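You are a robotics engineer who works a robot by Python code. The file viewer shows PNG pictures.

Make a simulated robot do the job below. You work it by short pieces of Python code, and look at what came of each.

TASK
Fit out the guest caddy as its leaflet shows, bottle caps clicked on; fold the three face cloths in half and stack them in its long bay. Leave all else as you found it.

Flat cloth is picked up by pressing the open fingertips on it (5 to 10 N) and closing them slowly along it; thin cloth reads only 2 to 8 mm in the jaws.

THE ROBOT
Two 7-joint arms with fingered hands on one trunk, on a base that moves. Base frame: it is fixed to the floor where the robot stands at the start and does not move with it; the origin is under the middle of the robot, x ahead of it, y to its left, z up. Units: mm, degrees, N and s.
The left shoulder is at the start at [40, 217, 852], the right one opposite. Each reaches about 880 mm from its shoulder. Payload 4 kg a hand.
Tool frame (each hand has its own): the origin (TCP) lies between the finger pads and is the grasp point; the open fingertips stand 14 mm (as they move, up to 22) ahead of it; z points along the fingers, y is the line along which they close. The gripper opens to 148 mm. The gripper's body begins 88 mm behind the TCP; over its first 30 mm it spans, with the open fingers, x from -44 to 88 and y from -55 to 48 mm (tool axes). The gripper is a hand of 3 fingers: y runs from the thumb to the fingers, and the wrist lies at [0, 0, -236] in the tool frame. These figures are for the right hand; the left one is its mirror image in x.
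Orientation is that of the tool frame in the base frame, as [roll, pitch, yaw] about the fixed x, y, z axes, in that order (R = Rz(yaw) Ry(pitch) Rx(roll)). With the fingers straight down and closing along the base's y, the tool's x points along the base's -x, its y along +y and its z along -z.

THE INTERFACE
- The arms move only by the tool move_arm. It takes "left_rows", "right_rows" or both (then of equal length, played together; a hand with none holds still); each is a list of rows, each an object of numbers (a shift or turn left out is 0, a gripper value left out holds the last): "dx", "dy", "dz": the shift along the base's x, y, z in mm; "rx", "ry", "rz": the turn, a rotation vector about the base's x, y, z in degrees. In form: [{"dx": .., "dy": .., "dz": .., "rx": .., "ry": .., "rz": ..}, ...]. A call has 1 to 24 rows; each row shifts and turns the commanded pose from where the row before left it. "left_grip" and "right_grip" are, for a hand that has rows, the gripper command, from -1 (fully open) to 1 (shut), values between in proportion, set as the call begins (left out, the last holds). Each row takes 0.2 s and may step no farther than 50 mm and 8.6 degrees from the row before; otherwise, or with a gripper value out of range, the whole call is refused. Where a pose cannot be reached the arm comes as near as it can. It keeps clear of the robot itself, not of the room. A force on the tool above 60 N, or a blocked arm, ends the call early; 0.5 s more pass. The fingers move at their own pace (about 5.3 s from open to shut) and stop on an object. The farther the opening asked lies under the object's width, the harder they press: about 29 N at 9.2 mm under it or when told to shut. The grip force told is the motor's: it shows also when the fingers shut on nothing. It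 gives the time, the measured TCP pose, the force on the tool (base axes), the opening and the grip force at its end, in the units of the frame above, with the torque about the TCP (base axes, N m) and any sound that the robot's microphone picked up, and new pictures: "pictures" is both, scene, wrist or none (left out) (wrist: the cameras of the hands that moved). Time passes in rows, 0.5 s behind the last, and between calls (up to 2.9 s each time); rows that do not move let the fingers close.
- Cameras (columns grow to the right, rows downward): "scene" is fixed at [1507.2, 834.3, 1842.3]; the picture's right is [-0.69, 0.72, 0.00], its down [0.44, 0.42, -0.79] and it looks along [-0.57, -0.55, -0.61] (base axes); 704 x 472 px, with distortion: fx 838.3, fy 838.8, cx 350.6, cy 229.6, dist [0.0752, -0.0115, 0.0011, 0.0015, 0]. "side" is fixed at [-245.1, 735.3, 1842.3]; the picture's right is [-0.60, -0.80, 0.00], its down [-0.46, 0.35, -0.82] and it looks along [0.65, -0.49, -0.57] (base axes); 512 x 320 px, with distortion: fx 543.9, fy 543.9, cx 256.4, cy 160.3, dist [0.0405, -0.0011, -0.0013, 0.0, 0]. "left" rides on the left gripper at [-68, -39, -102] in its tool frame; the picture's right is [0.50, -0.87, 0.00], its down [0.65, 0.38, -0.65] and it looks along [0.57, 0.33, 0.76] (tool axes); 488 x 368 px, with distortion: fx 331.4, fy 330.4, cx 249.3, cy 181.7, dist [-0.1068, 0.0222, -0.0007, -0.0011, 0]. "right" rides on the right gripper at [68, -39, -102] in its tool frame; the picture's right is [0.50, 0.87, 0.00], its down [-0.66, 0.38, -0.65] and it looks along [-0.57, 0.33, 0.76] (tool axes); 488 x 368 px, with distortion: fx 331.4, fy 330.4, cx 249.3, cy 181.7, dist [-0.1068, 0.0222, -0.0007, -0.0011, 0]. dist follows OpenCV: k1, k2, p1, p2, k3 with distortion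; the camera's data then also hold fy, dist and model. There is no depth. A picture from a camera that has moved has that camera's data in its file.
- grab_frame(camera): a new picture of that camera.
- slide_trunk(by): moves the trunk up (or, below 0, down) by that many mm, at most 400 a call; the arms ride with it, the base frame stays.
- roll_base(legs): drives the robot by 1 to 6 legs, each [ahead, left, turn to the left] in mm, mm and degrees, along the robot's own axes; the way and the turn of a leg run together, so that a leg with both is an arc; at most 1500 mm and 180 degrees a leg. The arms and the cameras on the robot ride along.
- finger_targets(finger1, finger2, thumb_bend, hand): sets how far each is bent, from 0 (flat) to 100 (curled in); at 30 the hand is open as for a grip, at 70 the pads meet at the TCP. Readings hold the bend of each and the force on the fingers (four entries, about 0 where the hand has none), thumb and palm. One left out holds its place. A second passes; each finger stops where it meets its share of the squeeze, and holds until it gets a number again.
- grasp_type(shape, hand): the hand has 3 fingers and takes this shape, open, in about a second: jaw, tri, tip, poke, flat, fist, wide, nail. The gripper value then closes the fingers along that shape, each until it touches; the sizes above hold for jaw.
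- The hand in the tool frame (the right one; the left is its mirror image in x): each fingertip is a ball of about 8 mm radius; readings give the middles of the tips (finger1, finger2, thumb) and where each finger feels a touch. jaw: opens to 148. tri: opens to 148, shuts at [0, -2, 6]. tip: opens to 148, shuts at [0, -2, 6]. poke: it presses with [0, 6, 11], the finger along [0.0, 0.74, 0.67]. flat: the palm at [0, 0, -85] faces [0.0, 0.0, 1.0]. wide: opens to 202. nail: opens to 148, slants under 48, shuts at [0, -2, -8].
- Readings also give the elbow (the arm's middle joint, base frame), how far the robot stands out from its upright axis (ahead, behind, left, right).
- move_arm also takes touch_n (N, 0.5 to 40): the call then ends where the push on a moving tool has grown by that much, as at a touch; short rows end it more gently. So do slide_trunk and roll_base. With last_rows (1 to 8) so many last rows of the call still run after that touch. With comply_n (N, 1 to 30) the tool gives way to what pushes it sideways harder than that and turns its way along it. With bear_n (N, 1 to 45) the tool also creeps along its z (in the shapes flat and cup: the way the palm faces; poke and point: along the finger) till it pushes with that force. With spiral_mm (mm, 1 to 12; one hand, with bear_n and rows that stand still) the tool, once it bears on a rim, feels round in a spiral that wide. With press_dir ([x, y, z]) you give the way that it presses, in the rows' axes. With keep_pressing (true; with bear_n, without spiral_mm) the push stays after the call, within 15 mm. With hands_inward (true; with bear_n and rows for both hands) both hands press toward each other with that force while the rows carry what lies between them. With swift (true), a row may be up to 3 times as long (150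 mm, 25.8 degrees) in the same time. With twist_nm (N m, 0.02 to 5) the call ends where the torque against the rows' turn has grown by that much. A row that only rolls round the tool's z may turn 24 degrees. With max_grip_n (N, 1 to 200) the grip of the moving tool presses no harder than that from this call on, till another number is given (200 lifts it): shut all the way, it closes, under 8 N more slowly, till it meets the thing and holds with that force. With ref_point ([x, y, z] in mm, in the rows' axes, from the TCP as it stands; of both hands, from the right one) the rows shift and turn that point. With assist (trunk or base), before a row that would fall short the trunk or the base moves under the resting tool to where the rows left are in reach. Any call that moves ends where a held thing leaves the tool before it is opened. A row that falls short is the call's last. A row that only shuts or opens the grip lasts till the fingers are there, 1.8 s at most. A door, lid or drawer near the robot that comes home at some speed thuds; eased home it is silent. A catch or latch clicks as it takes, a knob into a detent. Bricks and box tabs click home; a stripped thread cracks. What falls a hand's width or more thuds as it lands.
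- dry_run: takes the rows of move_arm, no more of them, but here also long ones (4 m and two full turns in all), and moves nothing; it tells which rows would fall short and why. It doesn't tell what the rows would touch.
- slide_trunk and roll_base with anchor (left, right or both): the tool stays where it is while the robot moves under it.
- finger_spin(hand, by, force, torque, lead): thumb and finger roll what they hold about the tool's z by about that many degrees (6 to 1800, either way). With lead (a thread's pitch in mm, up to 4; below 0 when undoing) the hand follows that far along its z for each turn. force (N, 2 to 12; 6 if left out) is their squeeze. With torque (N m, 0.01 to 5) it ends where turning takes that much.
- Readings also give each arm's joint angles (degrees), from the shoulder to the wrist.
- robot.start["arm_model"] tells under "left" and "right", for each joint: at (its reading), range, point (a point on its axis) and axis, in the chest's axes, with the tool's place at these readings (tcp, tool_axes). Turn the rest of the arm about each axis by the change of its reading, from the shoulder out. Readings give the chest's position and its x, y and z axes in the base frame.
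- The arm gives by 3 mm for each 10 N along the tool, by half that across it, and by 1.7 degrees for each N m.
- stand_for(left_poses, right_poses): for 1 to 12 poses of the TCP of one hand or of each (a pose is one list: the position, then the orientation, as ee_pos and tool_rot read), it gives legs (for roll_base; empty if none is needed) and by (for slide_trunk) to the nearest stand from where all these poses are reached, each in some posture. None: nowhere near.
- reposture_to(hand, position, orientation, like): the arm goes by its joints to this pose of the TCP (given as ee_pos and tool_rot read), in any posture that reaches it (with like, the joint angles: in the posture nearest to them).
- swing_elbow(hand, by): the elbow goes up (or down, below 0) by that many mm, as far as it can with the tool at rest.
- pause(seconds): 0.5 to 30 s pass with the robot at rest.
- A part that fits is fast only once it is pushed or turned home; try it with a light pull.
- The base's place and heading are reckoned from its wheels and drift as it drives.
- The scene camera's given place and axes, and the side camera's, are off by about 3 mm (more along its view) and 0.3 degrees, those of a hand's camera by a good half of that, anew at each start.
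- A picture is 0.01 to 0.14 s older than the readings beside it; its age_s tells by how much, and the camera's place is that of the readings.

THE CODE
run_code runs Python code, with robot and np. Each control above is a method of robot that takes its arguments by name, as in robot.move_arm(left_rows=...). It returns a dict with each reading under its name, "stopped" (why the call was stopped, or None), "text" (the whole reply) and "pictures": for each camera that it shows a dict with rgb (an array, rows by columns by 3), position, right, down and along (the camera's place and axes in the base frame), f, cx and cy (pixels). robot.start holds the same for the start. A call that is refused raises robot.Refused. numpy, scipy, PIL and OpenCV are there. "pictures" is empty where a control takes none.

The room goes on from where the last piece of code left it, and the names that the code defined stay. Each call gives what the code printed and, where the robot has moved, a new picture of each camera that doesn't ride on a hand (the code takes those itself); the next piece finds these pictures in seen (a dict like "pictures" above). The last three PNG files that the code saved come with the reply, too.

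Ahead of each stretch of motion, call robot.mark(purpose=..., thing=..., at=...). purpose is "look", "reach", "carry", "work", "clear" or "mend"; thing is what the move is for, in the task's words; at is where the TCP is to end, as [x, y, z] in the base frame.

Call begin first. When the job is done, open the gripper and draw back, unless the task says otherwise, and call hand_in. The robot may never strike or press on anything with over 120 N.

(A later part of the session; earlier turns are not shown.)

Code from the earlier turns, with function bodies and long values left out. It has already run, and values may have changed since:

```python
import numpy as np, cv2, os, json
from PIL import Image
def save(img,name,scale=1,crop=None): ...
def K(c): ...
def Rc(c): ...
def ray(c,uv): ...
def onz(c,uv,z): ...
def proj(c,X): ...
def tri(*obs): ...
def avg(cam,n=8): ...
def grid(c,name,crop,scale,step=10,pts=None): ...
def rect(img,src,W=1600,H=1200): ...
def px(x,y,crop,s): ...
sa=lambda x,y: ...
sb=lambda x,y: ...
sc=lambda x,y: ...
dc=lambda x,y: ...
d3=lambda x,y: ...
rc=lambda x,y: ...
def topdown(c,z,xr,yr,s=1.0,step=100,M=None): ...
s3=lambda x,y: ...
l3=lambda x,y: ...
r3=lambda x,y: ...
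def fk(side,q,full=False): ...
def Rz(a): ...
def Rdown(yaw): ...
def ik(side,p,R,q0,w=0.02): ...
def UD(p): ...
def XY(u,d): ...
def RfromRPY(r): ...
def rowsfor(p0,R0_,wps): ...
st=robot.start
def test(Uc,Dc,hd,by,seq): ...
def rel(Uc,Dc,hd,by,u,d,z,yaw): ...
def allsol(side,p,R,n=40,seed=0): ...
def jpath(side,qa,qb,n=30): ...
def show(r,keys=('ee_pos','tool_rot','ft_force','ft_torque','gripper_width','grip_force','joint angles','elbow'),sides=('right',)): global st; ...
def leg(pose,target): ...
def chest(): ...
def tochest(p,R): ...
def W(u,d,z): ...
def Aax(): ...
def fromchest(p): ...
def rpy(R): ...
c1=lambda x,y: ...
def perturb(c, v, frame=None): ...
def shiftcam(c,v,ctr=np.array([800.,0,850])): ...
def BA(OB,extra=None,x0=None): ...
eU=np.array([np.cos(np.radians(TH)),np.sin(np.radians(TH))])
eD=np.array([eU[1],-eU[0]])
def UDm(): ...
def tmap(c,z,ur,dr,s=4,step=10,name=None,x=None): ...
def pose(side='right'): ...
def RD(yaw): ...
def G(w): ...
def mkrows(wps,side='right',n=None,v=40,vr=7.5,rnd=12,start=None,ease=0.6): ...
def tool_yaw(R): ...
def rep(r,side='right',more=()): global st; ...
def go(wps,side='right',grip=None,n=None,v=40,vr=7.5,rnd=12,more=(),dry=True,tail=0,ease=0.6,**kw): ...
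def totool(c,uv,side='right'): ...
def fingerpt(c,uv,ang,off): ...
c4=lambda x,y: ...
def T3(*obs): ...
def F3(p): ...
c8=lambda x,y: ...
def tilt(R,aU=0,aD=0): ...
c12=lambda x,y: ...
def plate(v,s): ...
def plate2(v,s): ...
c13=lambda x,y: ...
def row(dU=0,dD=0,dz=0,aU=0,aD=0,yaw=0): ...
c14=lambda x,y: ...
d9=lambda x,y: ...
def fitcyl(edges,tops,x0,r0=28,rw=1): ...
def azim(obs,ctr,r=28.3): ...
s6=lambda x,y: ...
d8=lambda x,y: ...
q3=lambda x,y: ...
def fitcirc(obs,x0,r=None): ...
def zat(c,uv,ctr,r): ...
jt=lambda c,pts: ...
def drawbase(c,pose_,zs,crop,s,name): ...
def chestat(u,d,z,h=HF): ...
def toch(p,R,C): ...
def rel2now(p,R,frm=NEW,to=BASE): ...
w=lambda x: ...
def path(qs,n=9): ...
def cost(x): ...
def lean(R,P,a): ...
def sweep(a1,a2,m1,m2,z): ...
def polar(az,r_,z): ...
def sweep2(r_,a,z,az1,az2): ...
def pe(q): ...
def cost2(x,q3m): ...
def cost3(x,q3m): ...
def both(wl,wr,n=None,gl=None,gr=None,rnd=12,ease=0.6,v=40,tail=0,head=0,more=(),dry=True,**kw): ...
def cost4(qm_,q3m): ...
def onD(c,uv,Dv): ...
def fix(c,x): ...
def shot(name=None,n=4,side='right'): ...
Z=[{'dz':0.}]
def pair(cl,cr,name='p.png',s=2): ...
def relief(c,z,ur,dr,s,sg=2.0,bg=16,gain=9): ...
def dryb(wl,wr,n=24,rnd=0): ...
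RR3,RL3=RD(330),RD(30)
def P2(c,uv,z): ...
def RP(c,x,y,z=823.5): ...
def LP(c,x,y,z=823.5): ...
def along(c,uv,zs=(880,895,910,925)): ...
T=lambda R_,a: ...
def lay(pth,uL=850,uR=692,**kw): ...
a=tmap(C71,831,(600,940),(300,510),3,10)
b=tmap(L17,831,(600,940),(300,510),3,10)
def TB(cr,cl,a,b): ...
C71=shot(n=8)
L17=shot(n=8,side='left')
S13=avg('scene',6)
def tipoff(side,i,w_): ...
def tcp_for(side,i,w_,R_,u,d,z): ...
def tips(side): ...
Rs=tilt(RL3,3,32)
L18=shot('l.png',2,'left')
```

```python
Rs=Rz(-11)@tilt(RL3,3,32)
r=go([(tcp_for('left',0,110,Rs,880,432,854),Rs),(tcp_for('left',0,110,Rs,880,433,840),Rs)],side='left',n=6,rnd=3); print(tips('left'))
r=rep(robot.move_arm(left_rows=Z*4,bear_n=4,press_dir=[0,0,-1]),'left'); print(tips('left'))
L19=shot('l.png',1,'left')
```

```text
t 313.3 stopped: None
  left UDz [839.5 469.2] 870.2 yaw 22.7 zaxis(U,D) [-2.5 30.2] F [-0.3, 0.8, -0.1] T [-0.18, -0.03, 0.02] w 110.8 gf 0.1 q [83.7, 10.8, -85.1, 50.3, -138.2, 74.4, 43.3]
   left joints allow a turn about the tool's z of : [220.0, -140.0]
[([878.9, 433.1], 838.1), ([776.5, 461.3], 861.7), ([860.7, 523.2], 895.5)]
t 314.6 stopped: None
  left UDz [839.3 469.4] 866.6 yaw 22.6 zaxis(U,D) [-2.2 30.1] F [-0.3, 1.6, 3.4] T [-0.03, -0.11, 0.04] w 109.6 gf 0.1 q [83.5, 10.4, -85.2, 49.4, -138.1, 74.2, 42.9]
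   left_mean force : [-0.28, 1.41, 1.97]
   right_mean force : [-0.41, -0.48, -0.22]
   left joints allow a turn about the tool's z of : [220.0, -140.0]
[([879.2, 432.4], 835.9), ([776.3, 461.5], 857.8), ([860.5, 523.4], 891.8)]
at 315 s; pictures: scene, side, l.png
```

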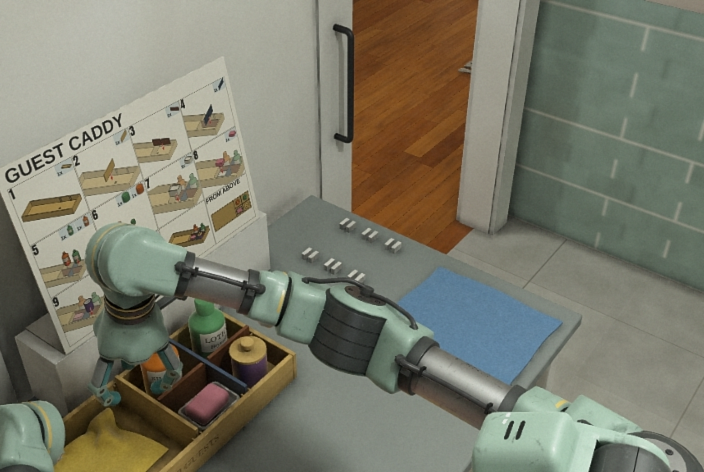

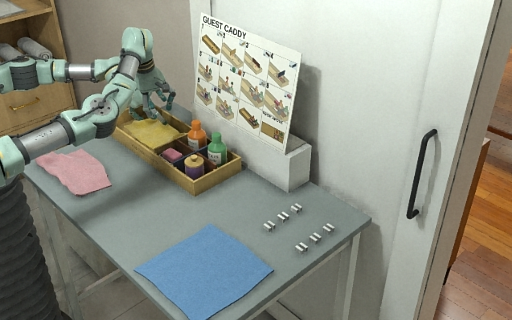

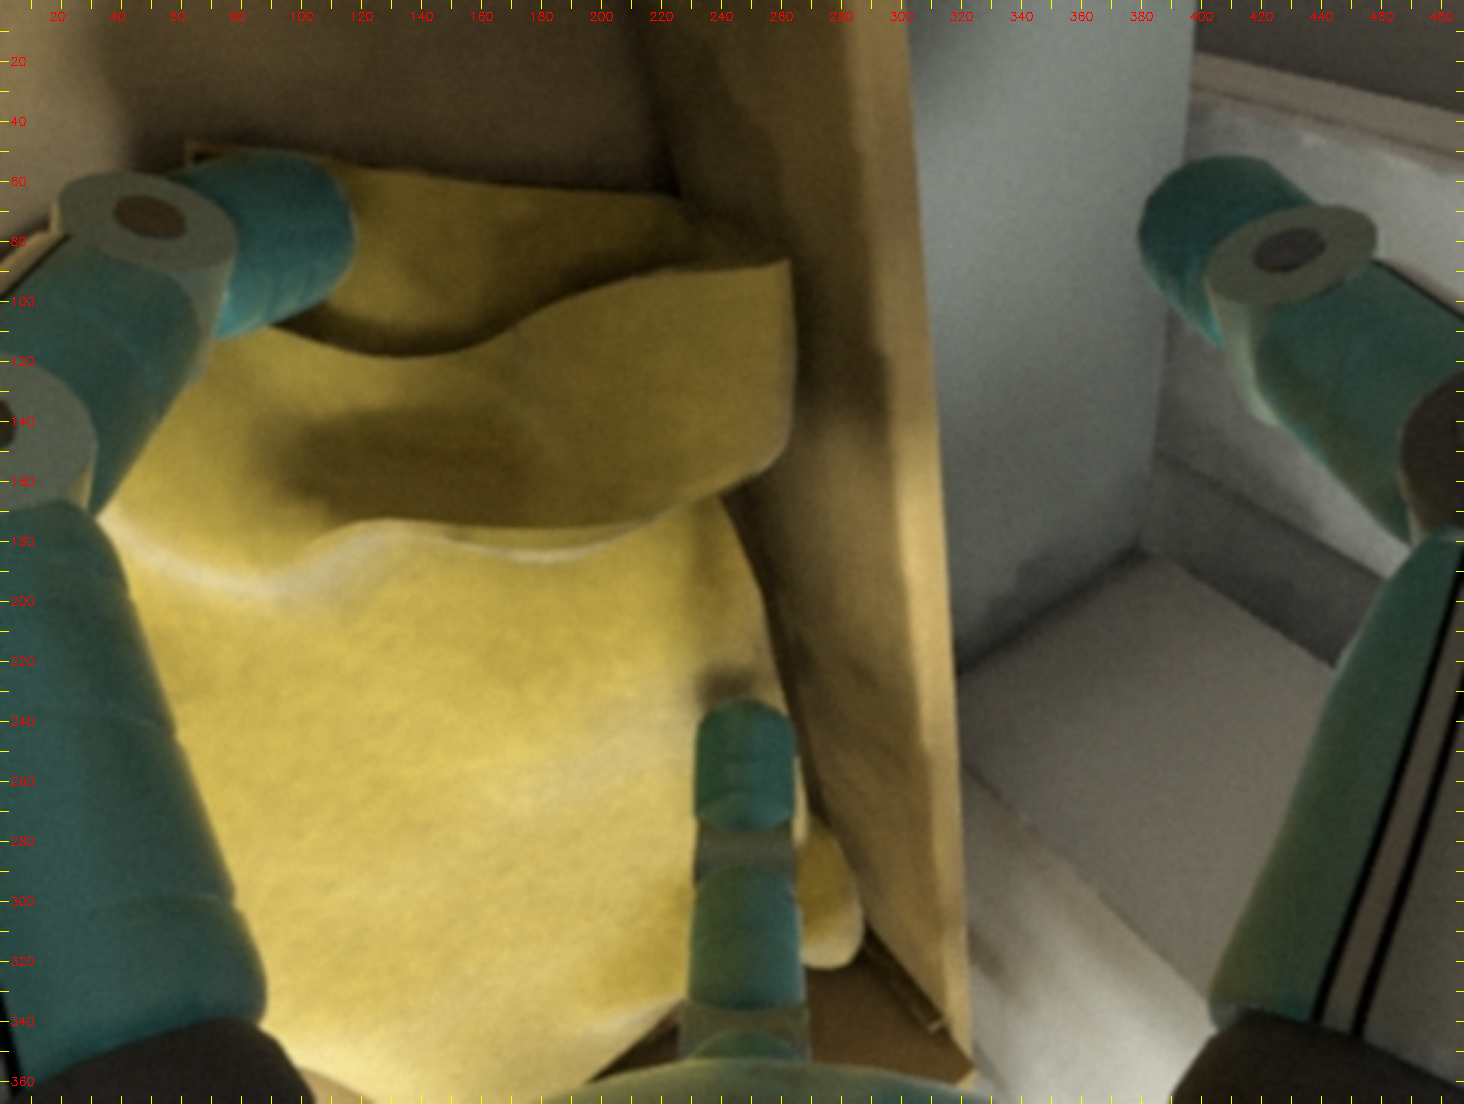

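```python
robot.mark(purpose='mend',thing='yellow face cloth',at=F3(pose('left')[0]+np.r_[18*eU-52*eD,0]))
rows=[row(4,-2.5),row(4,-3.5),row(3.5,-4),row(2,-5),row(1.5,-5.5),row(1,-5.5),row(1,-5.5),row(.5,-5.5),row(.5,-5),row(0,-5),row(0,-4)]
r=rep(robot.move_arm(left_rows=rows,bear_n=4,press_dir=[0,0,-1]),'left'); print(tips('left'))
L20=shot(n=1,side='left'); C73=shot(n=1); pair(L20,C73)
a=tmap(C73,830,(600,940),(300,510),3,10); b=tmap(L20,830,(600,940),(300,510),3,10)
Image.fromarray(np.vstack([a,b])).save('m1.png')
```

```text
t 317.5 stopped: None
  left UDz [857.7 419.6] 868.0 yaw 22.3 zaxis(U,D) [-2.4 30.5] F [-0.2, -3.5, 5.1] T [-0.03, -0.28, -0.11] w 111.2 gf 0.1 q [83.6, 20.9, -87.6, 72.6, -144.0, 79.5, 53.9]
   left joints allow a turn about the tool's z of : [240.0, -130.0]
[([900.5, 383.4], 835.9), ([794.7, 411.3], 859.1), ([878.5, 473.6], 893.7)]
at 317 s; pictures: scene, side, p.png, m1.png
```

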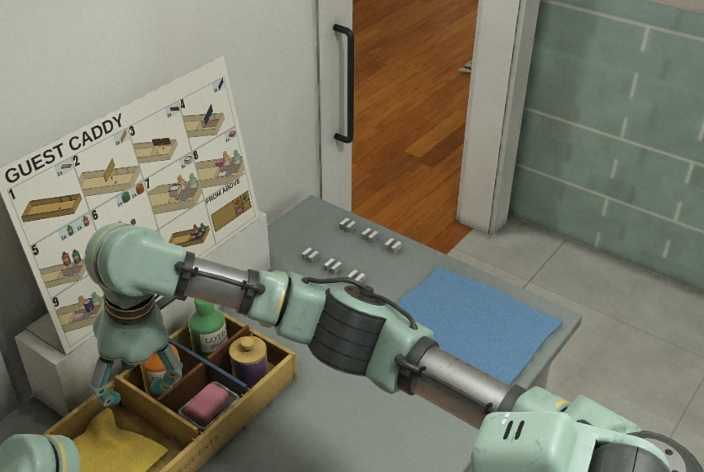

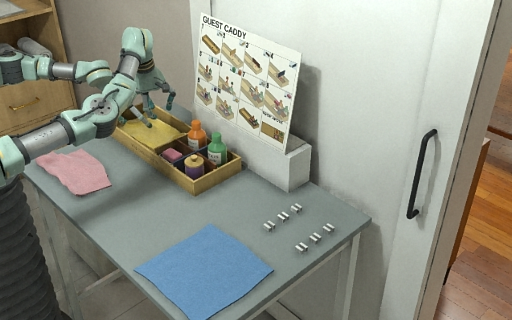

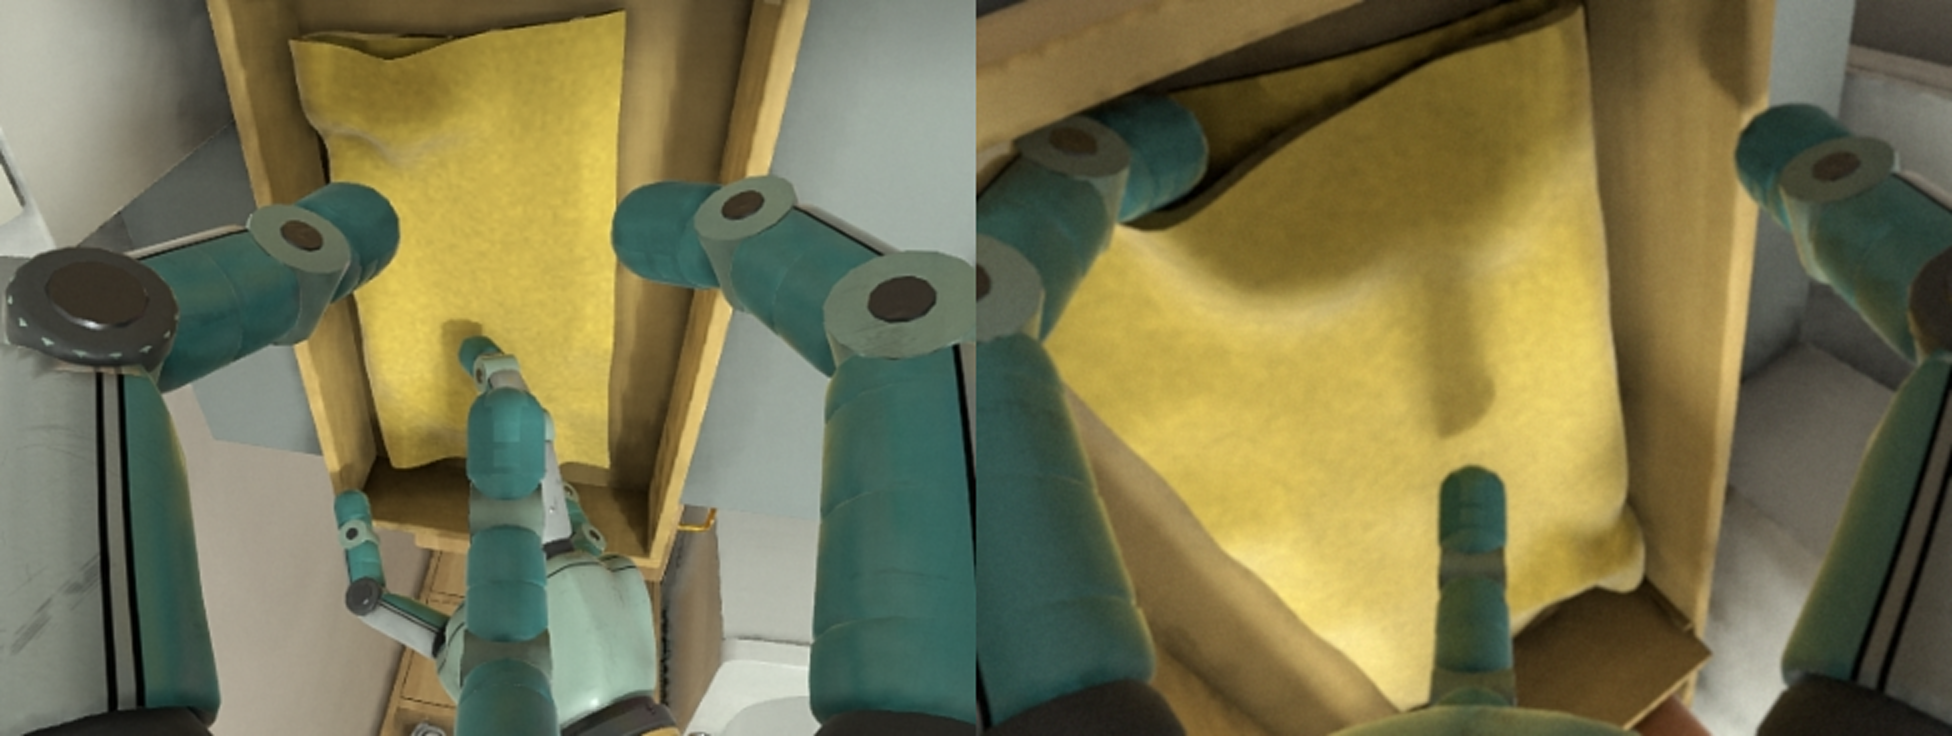

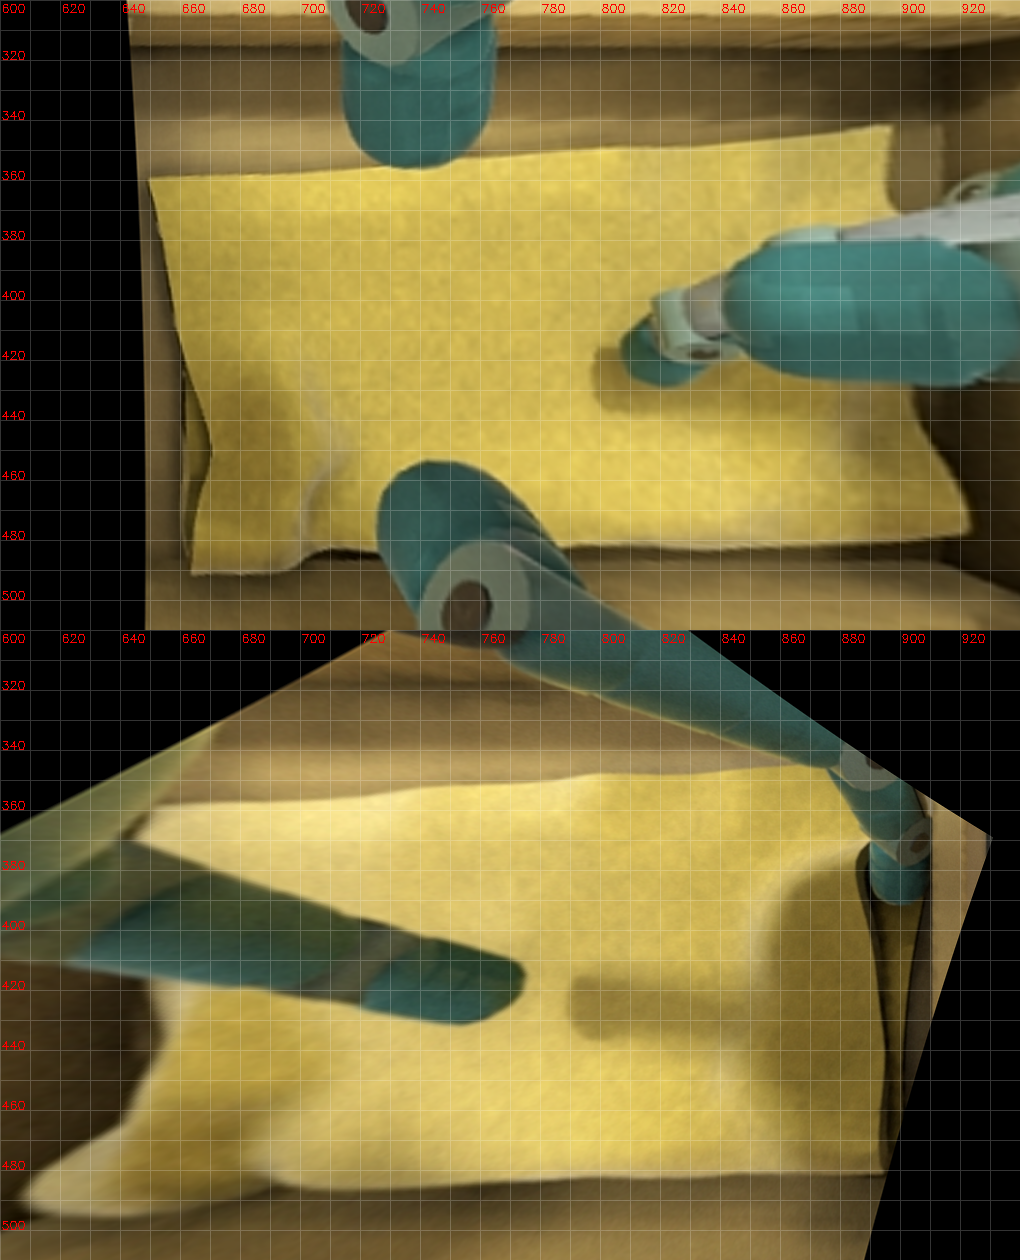

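```python
cl=shot(None,4,'left'); cr=shot(None,4,'right'); pair(cl,cr,'p.png')
S=avg('scene',6); S['id']='S'; Dd=avg('side',6); Dd['id']='D'
Image.fromarray(cv2.resize(S['rgb'],None,fx=2,fy=2,interpolation=cv2.INTER_CUBIC)).save('s.png')
Image.fromarray(cv2.resize(Dd['rgb'],None,fx=3,fy=3,interpolation=cv2.INTER_CUBIC)).save('d.png')
print(tips('left'))
print({k:v for k,v in st.items() if 'base' in k or 'chest' in k or 'trunk' in k})
```

```text
[([900.5, 383.4], 835.9), ([794.7, 411.3], 859.1), ([878.5, 473.6], 893.7)]
{'trunk travel left (down, up)': [-291.0, 215.0], 'chest position': [1144.3, 773.1, 1120.2], 'chest axes': [[0.1206, -0.9927, -0.0057], [0.9927, 0.1206, -0.0003], [0.001, -0.0057, 1.0]]}
at 317 s; pictures: p.png, s.png, d.png
```

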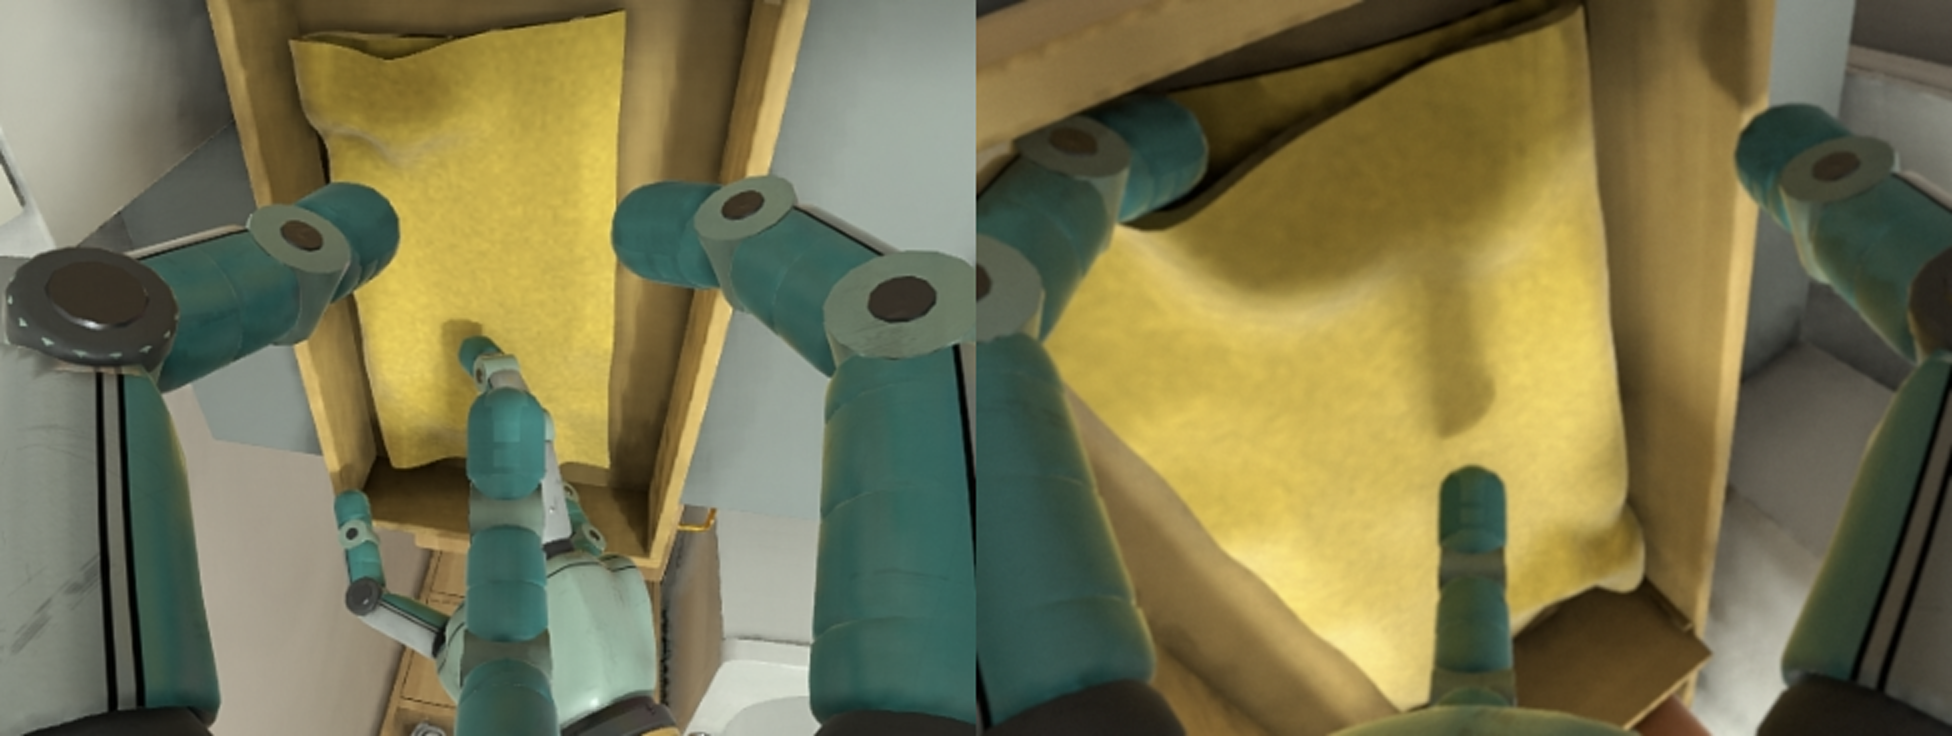

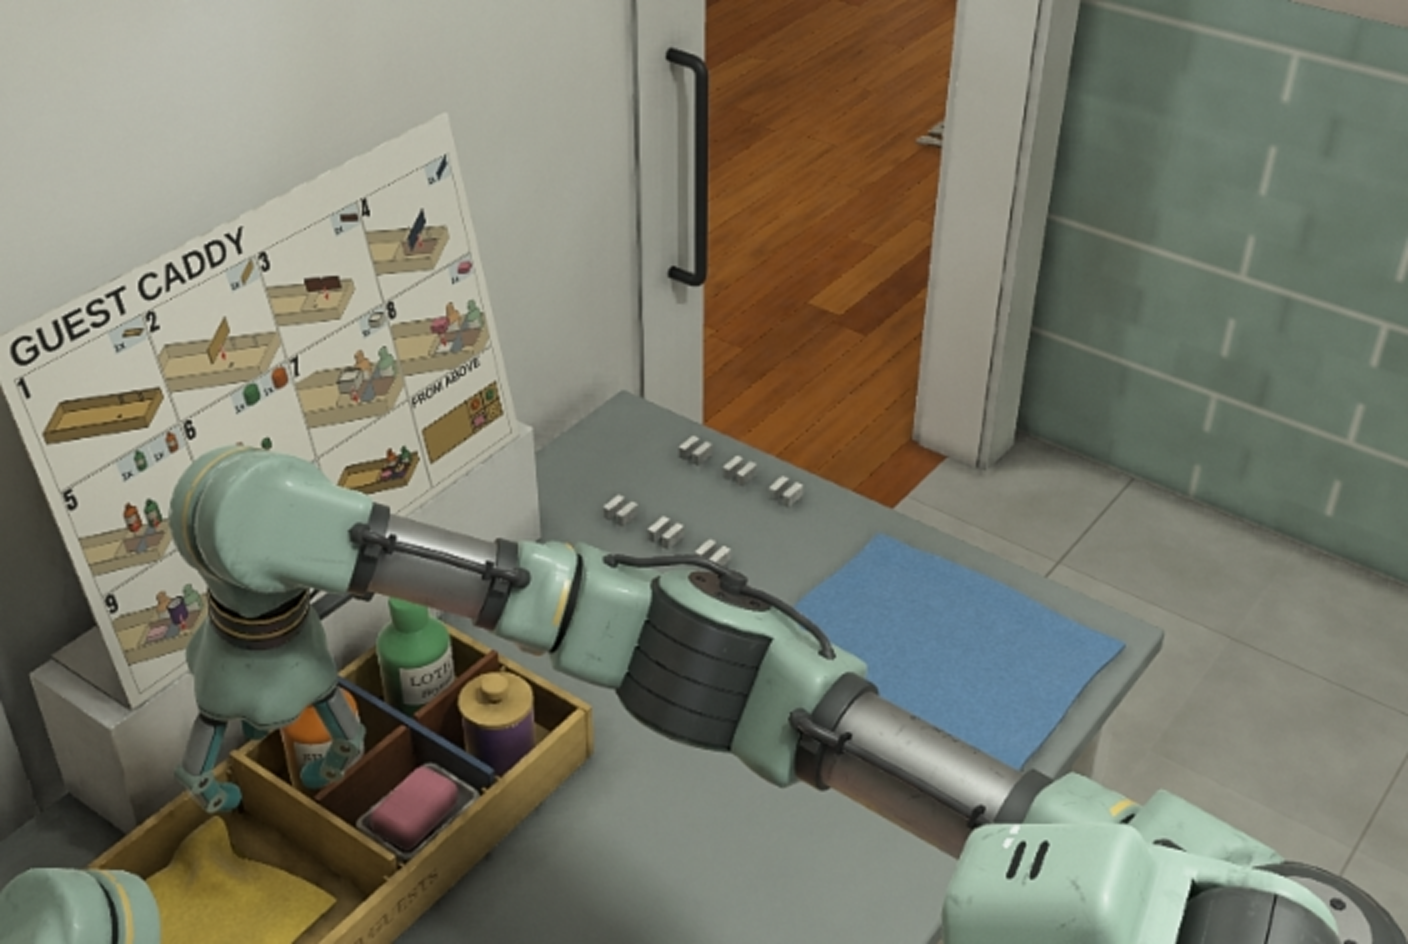

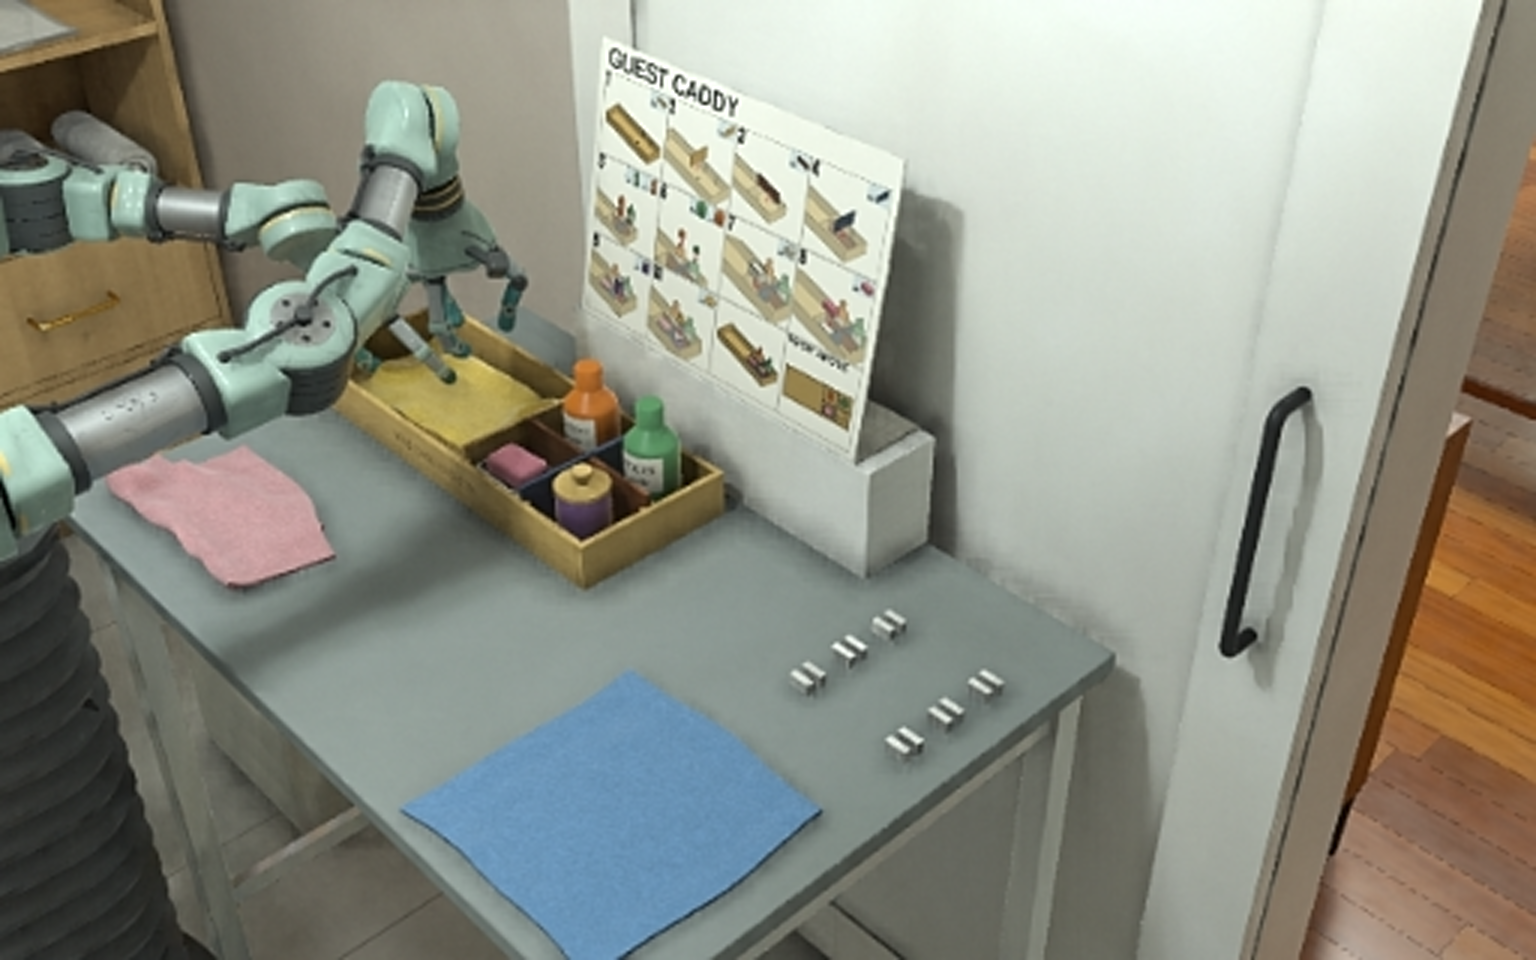

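```python
print('fold end left', TB(cr,cl,(395,467),(1585,8)))
print('fold end right', TB(cr,cl,(290,40),(1640,585)))
for nm,p in dict(topL=(608,467),topR=(625,12),lowR=(585,17),foldL=(395,467)).items(): print(nm,RP(cr,*p,z=832))
a=tmap(cr,832,(620,930),(300,500),s=3,step=20)
b=tmap(cl,832,(620,930),(300,500),s=3,step=20)
Image.fromarray(np.vstack([a,b])).save('t.png')
Image.fromarray(cv2.resize(cl['rgb'],None,fx=4,fy=4,interpolation=cv2.INTER_CUBIC)).save('l.png')
```

```text
fold end left (array([899.9, 467.5]), np.float64(848.1), [0.1, 0.1])
fold end right (array([657.5, 477.3]), np.float64(850.9), [2.6, 2.6])
topL [893.9 342.1]
topR [649.4 359.2]
lowR [651.8 373.3]
foldL [920.3 474.9]
at 317 s; pictures: t.png, l.png
```

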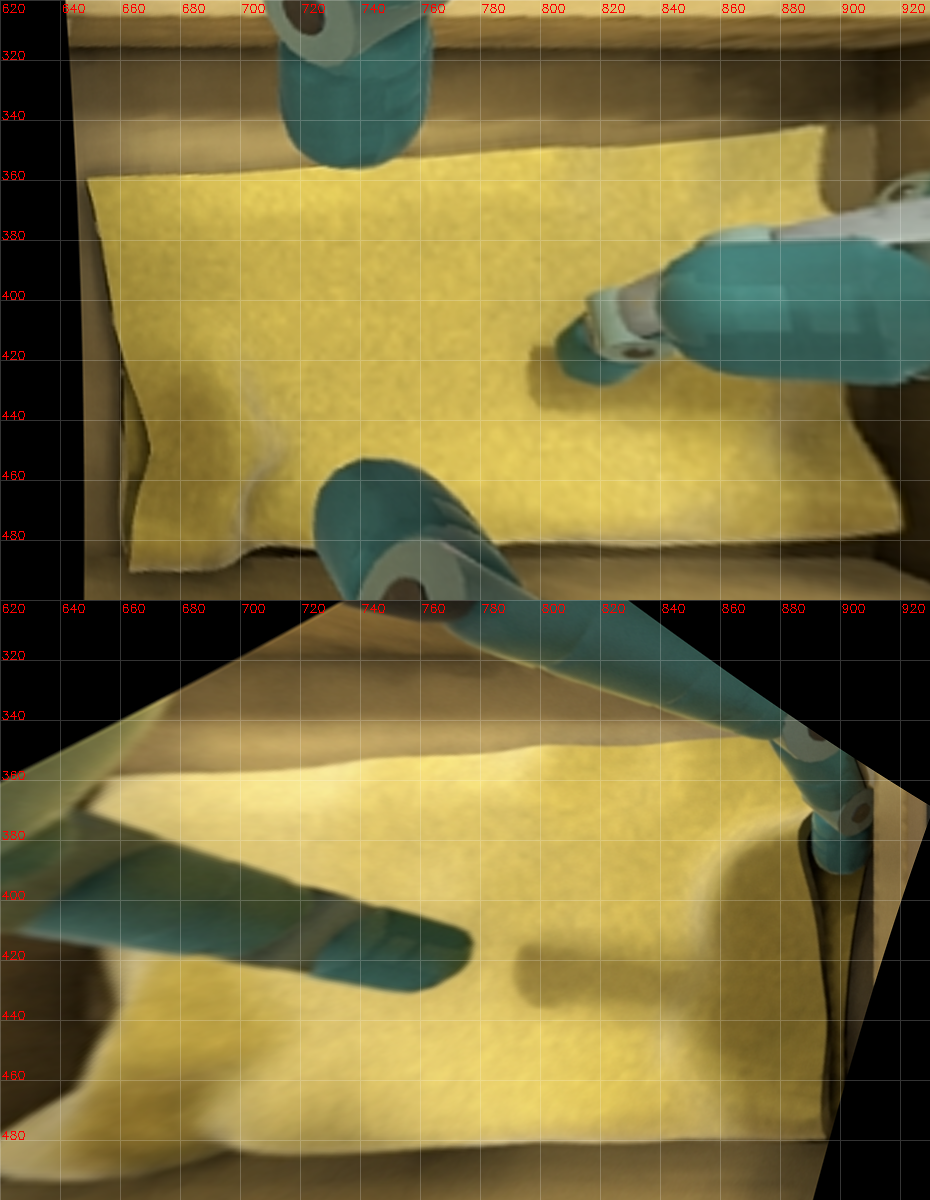

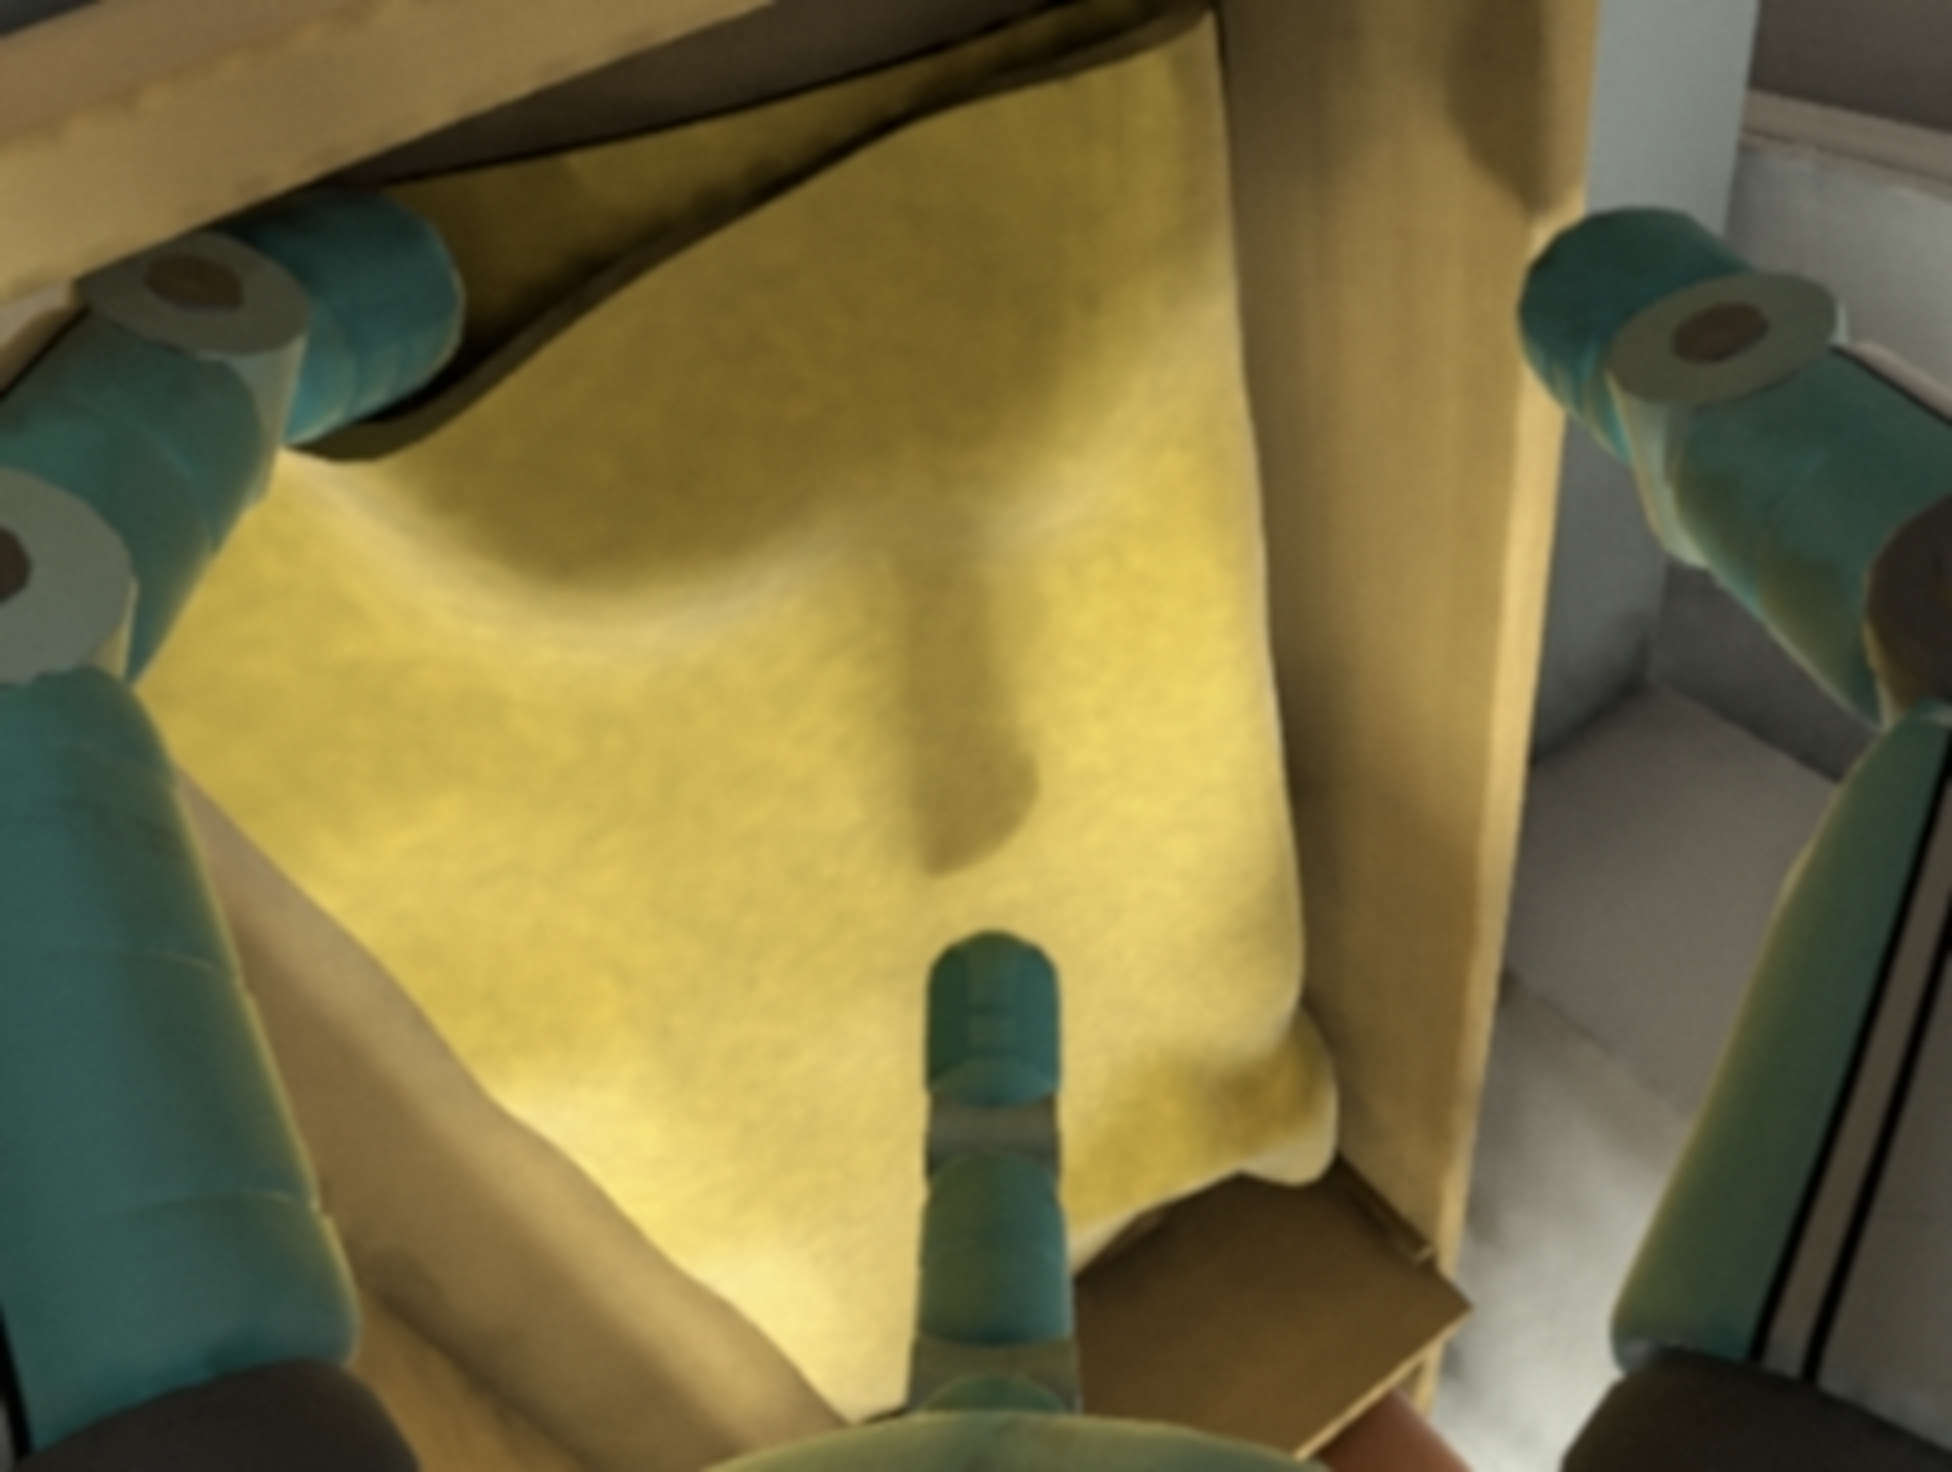

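```python
p,R=pose('left')
robot.mark(purpose='work',thing='yellow face cloth',at=(p+W(0,-20,0)-W(0,0,0)).round(0).tolist())
r=rep(robot.move_arm(left_rows=[row(dD=-2.5)]*8,bear_n=4,press_dir=[0,0,-1]),'left')
print(tips('left'))
cl=shot(None,4,'left'); cr=shot(None,4,'right'); pair(cl,cr,'p.png')
a=tmap(cr,832,(620,930),(300,500),s=3,step=20)
b=tmap(cl,832,(620,930),(300,500),s=3,step=20)
Image.fromarray(np.vstack([a,b])).save('t.png')
```

```text
t 319.7 stopped: None
  left UDz [857.7 399.4] 868.5 yaw 22.4 zaxis(U,D) [-2.5 30.4] F [-0.5, -2.2, 3.8] T [-0.02, -0.16, -0.05] w 110.8 gf 0.0 q [83.8, 23.2, -88.3, 79.2, -145.9, 81.8, 57.4]
   left joints allow a turn about the tool's z of : [250.0, -130.0]
[([898.1, 361.3], 836.3), ([794.7, 391.2], 859.8), ([878.5, 453.4], 894.1)]
at 320 s; pictures: scene, side, p.png, t.png
```

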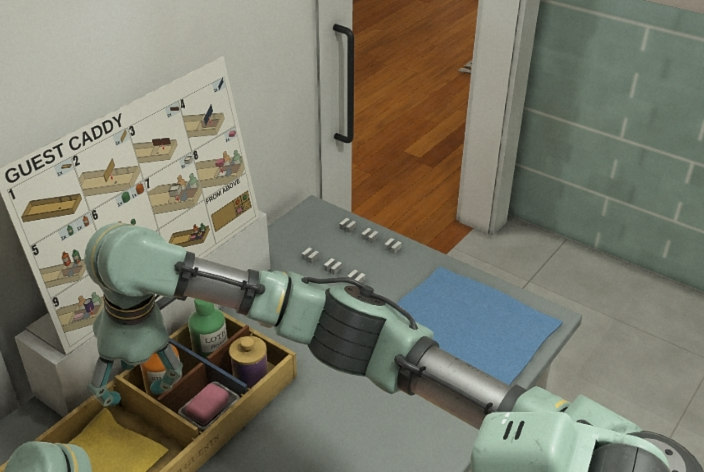

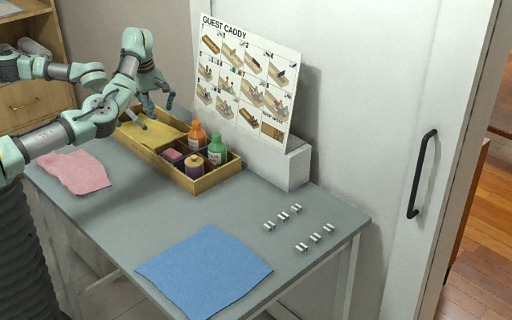

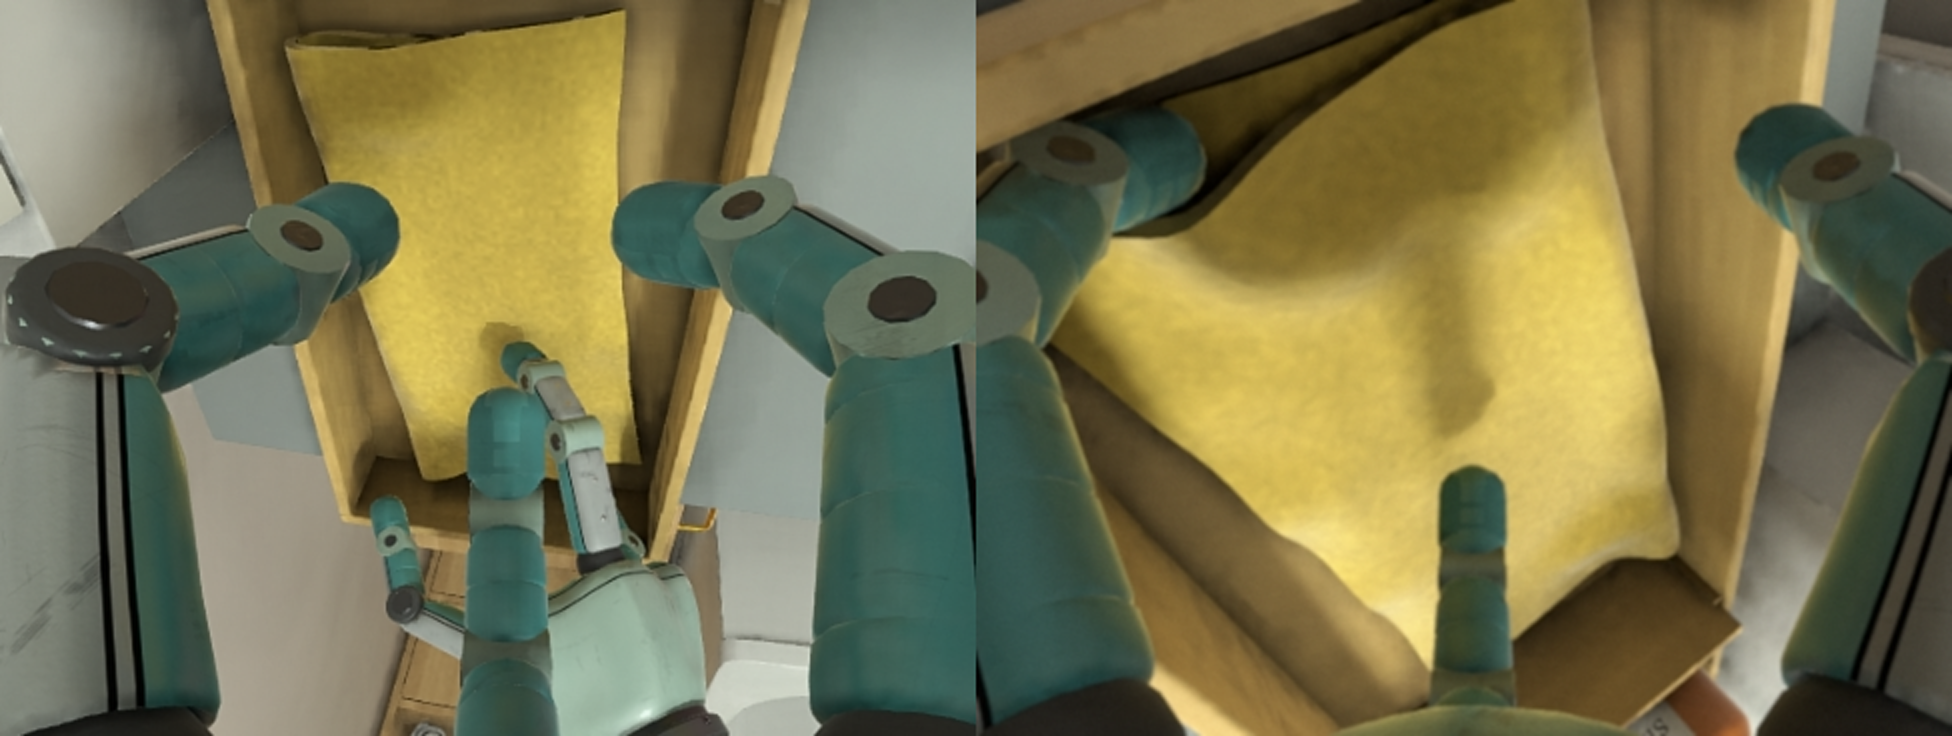

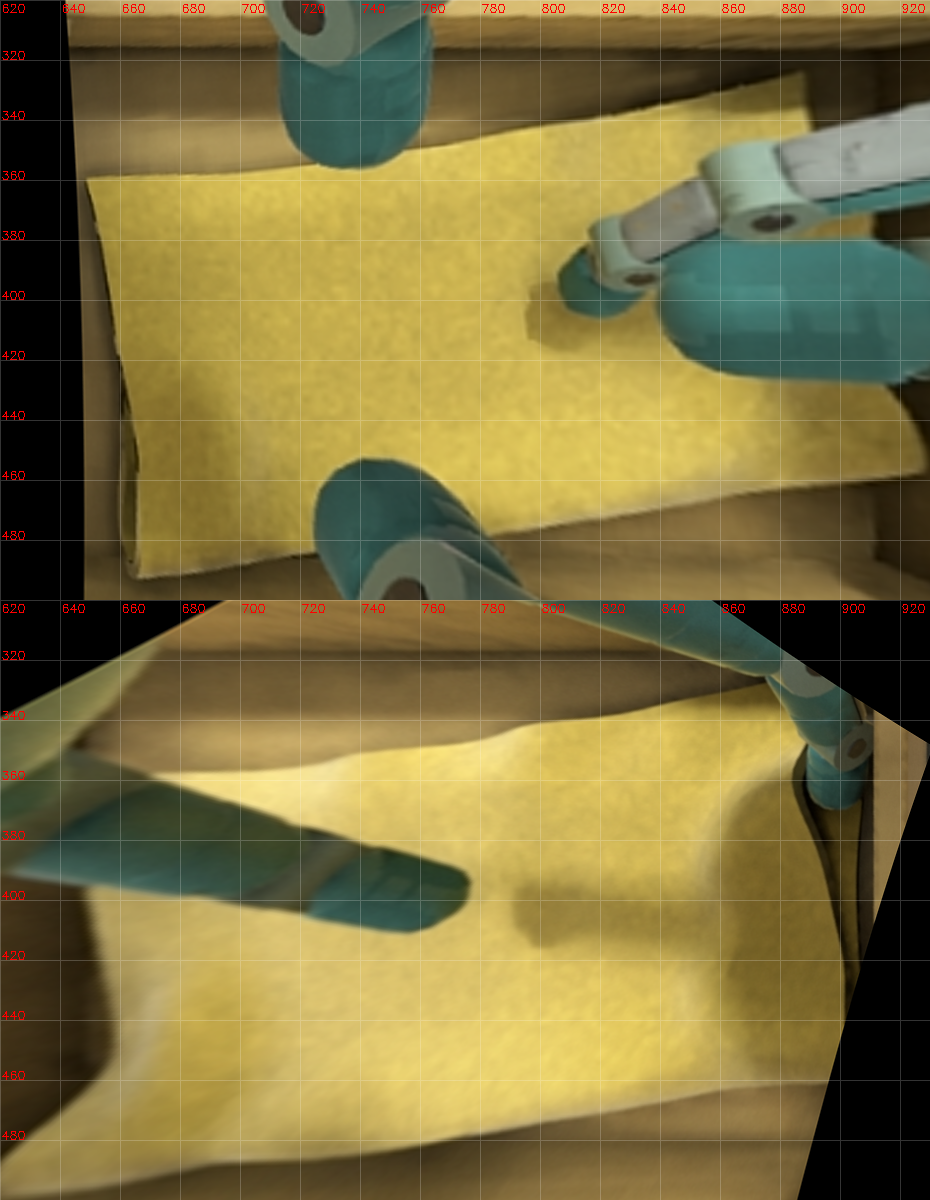

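```python
p,R=pose('left')
robot.mark(purpose='clear',thing='yellow face cloth',at=W(862,380,985).round(0).tolist())
r=go([(p+[0,0,45],R),(W(862,380,985),tilt(RL3,0,12))],side='left',n=9,rnd=10)
cl=shot(None,4,'left'); cr=shot(None,4,'right'); pair(cl,cr,'p.png')
a=tmap(cr,832,(620,930),(300,500),s=3,step=20)
b=tmap(cl,832,(620,930),(300,500),s=3,step=20)
Image.fromarray(np.vstack([a,b])).save('t.png')
```

```text
t 322.0 stopped: None
  left UDz [861.8 378.3] 983.3 yaw 30.8 zaxis(U,D) [-0.1 11.6] F [-0.8, 1.1, -0.6] T [-0.2, -0.12, 0.01] w 111.6 gf 0.1 q [99.5, 14.2, -89.9, 55.8, -125.7, 106.9, 38.5]
   left joints allow a turn about the tool's z of : [210.0, -150.0]
at 322 s; pictures: scene, side, p.png, t.png
```

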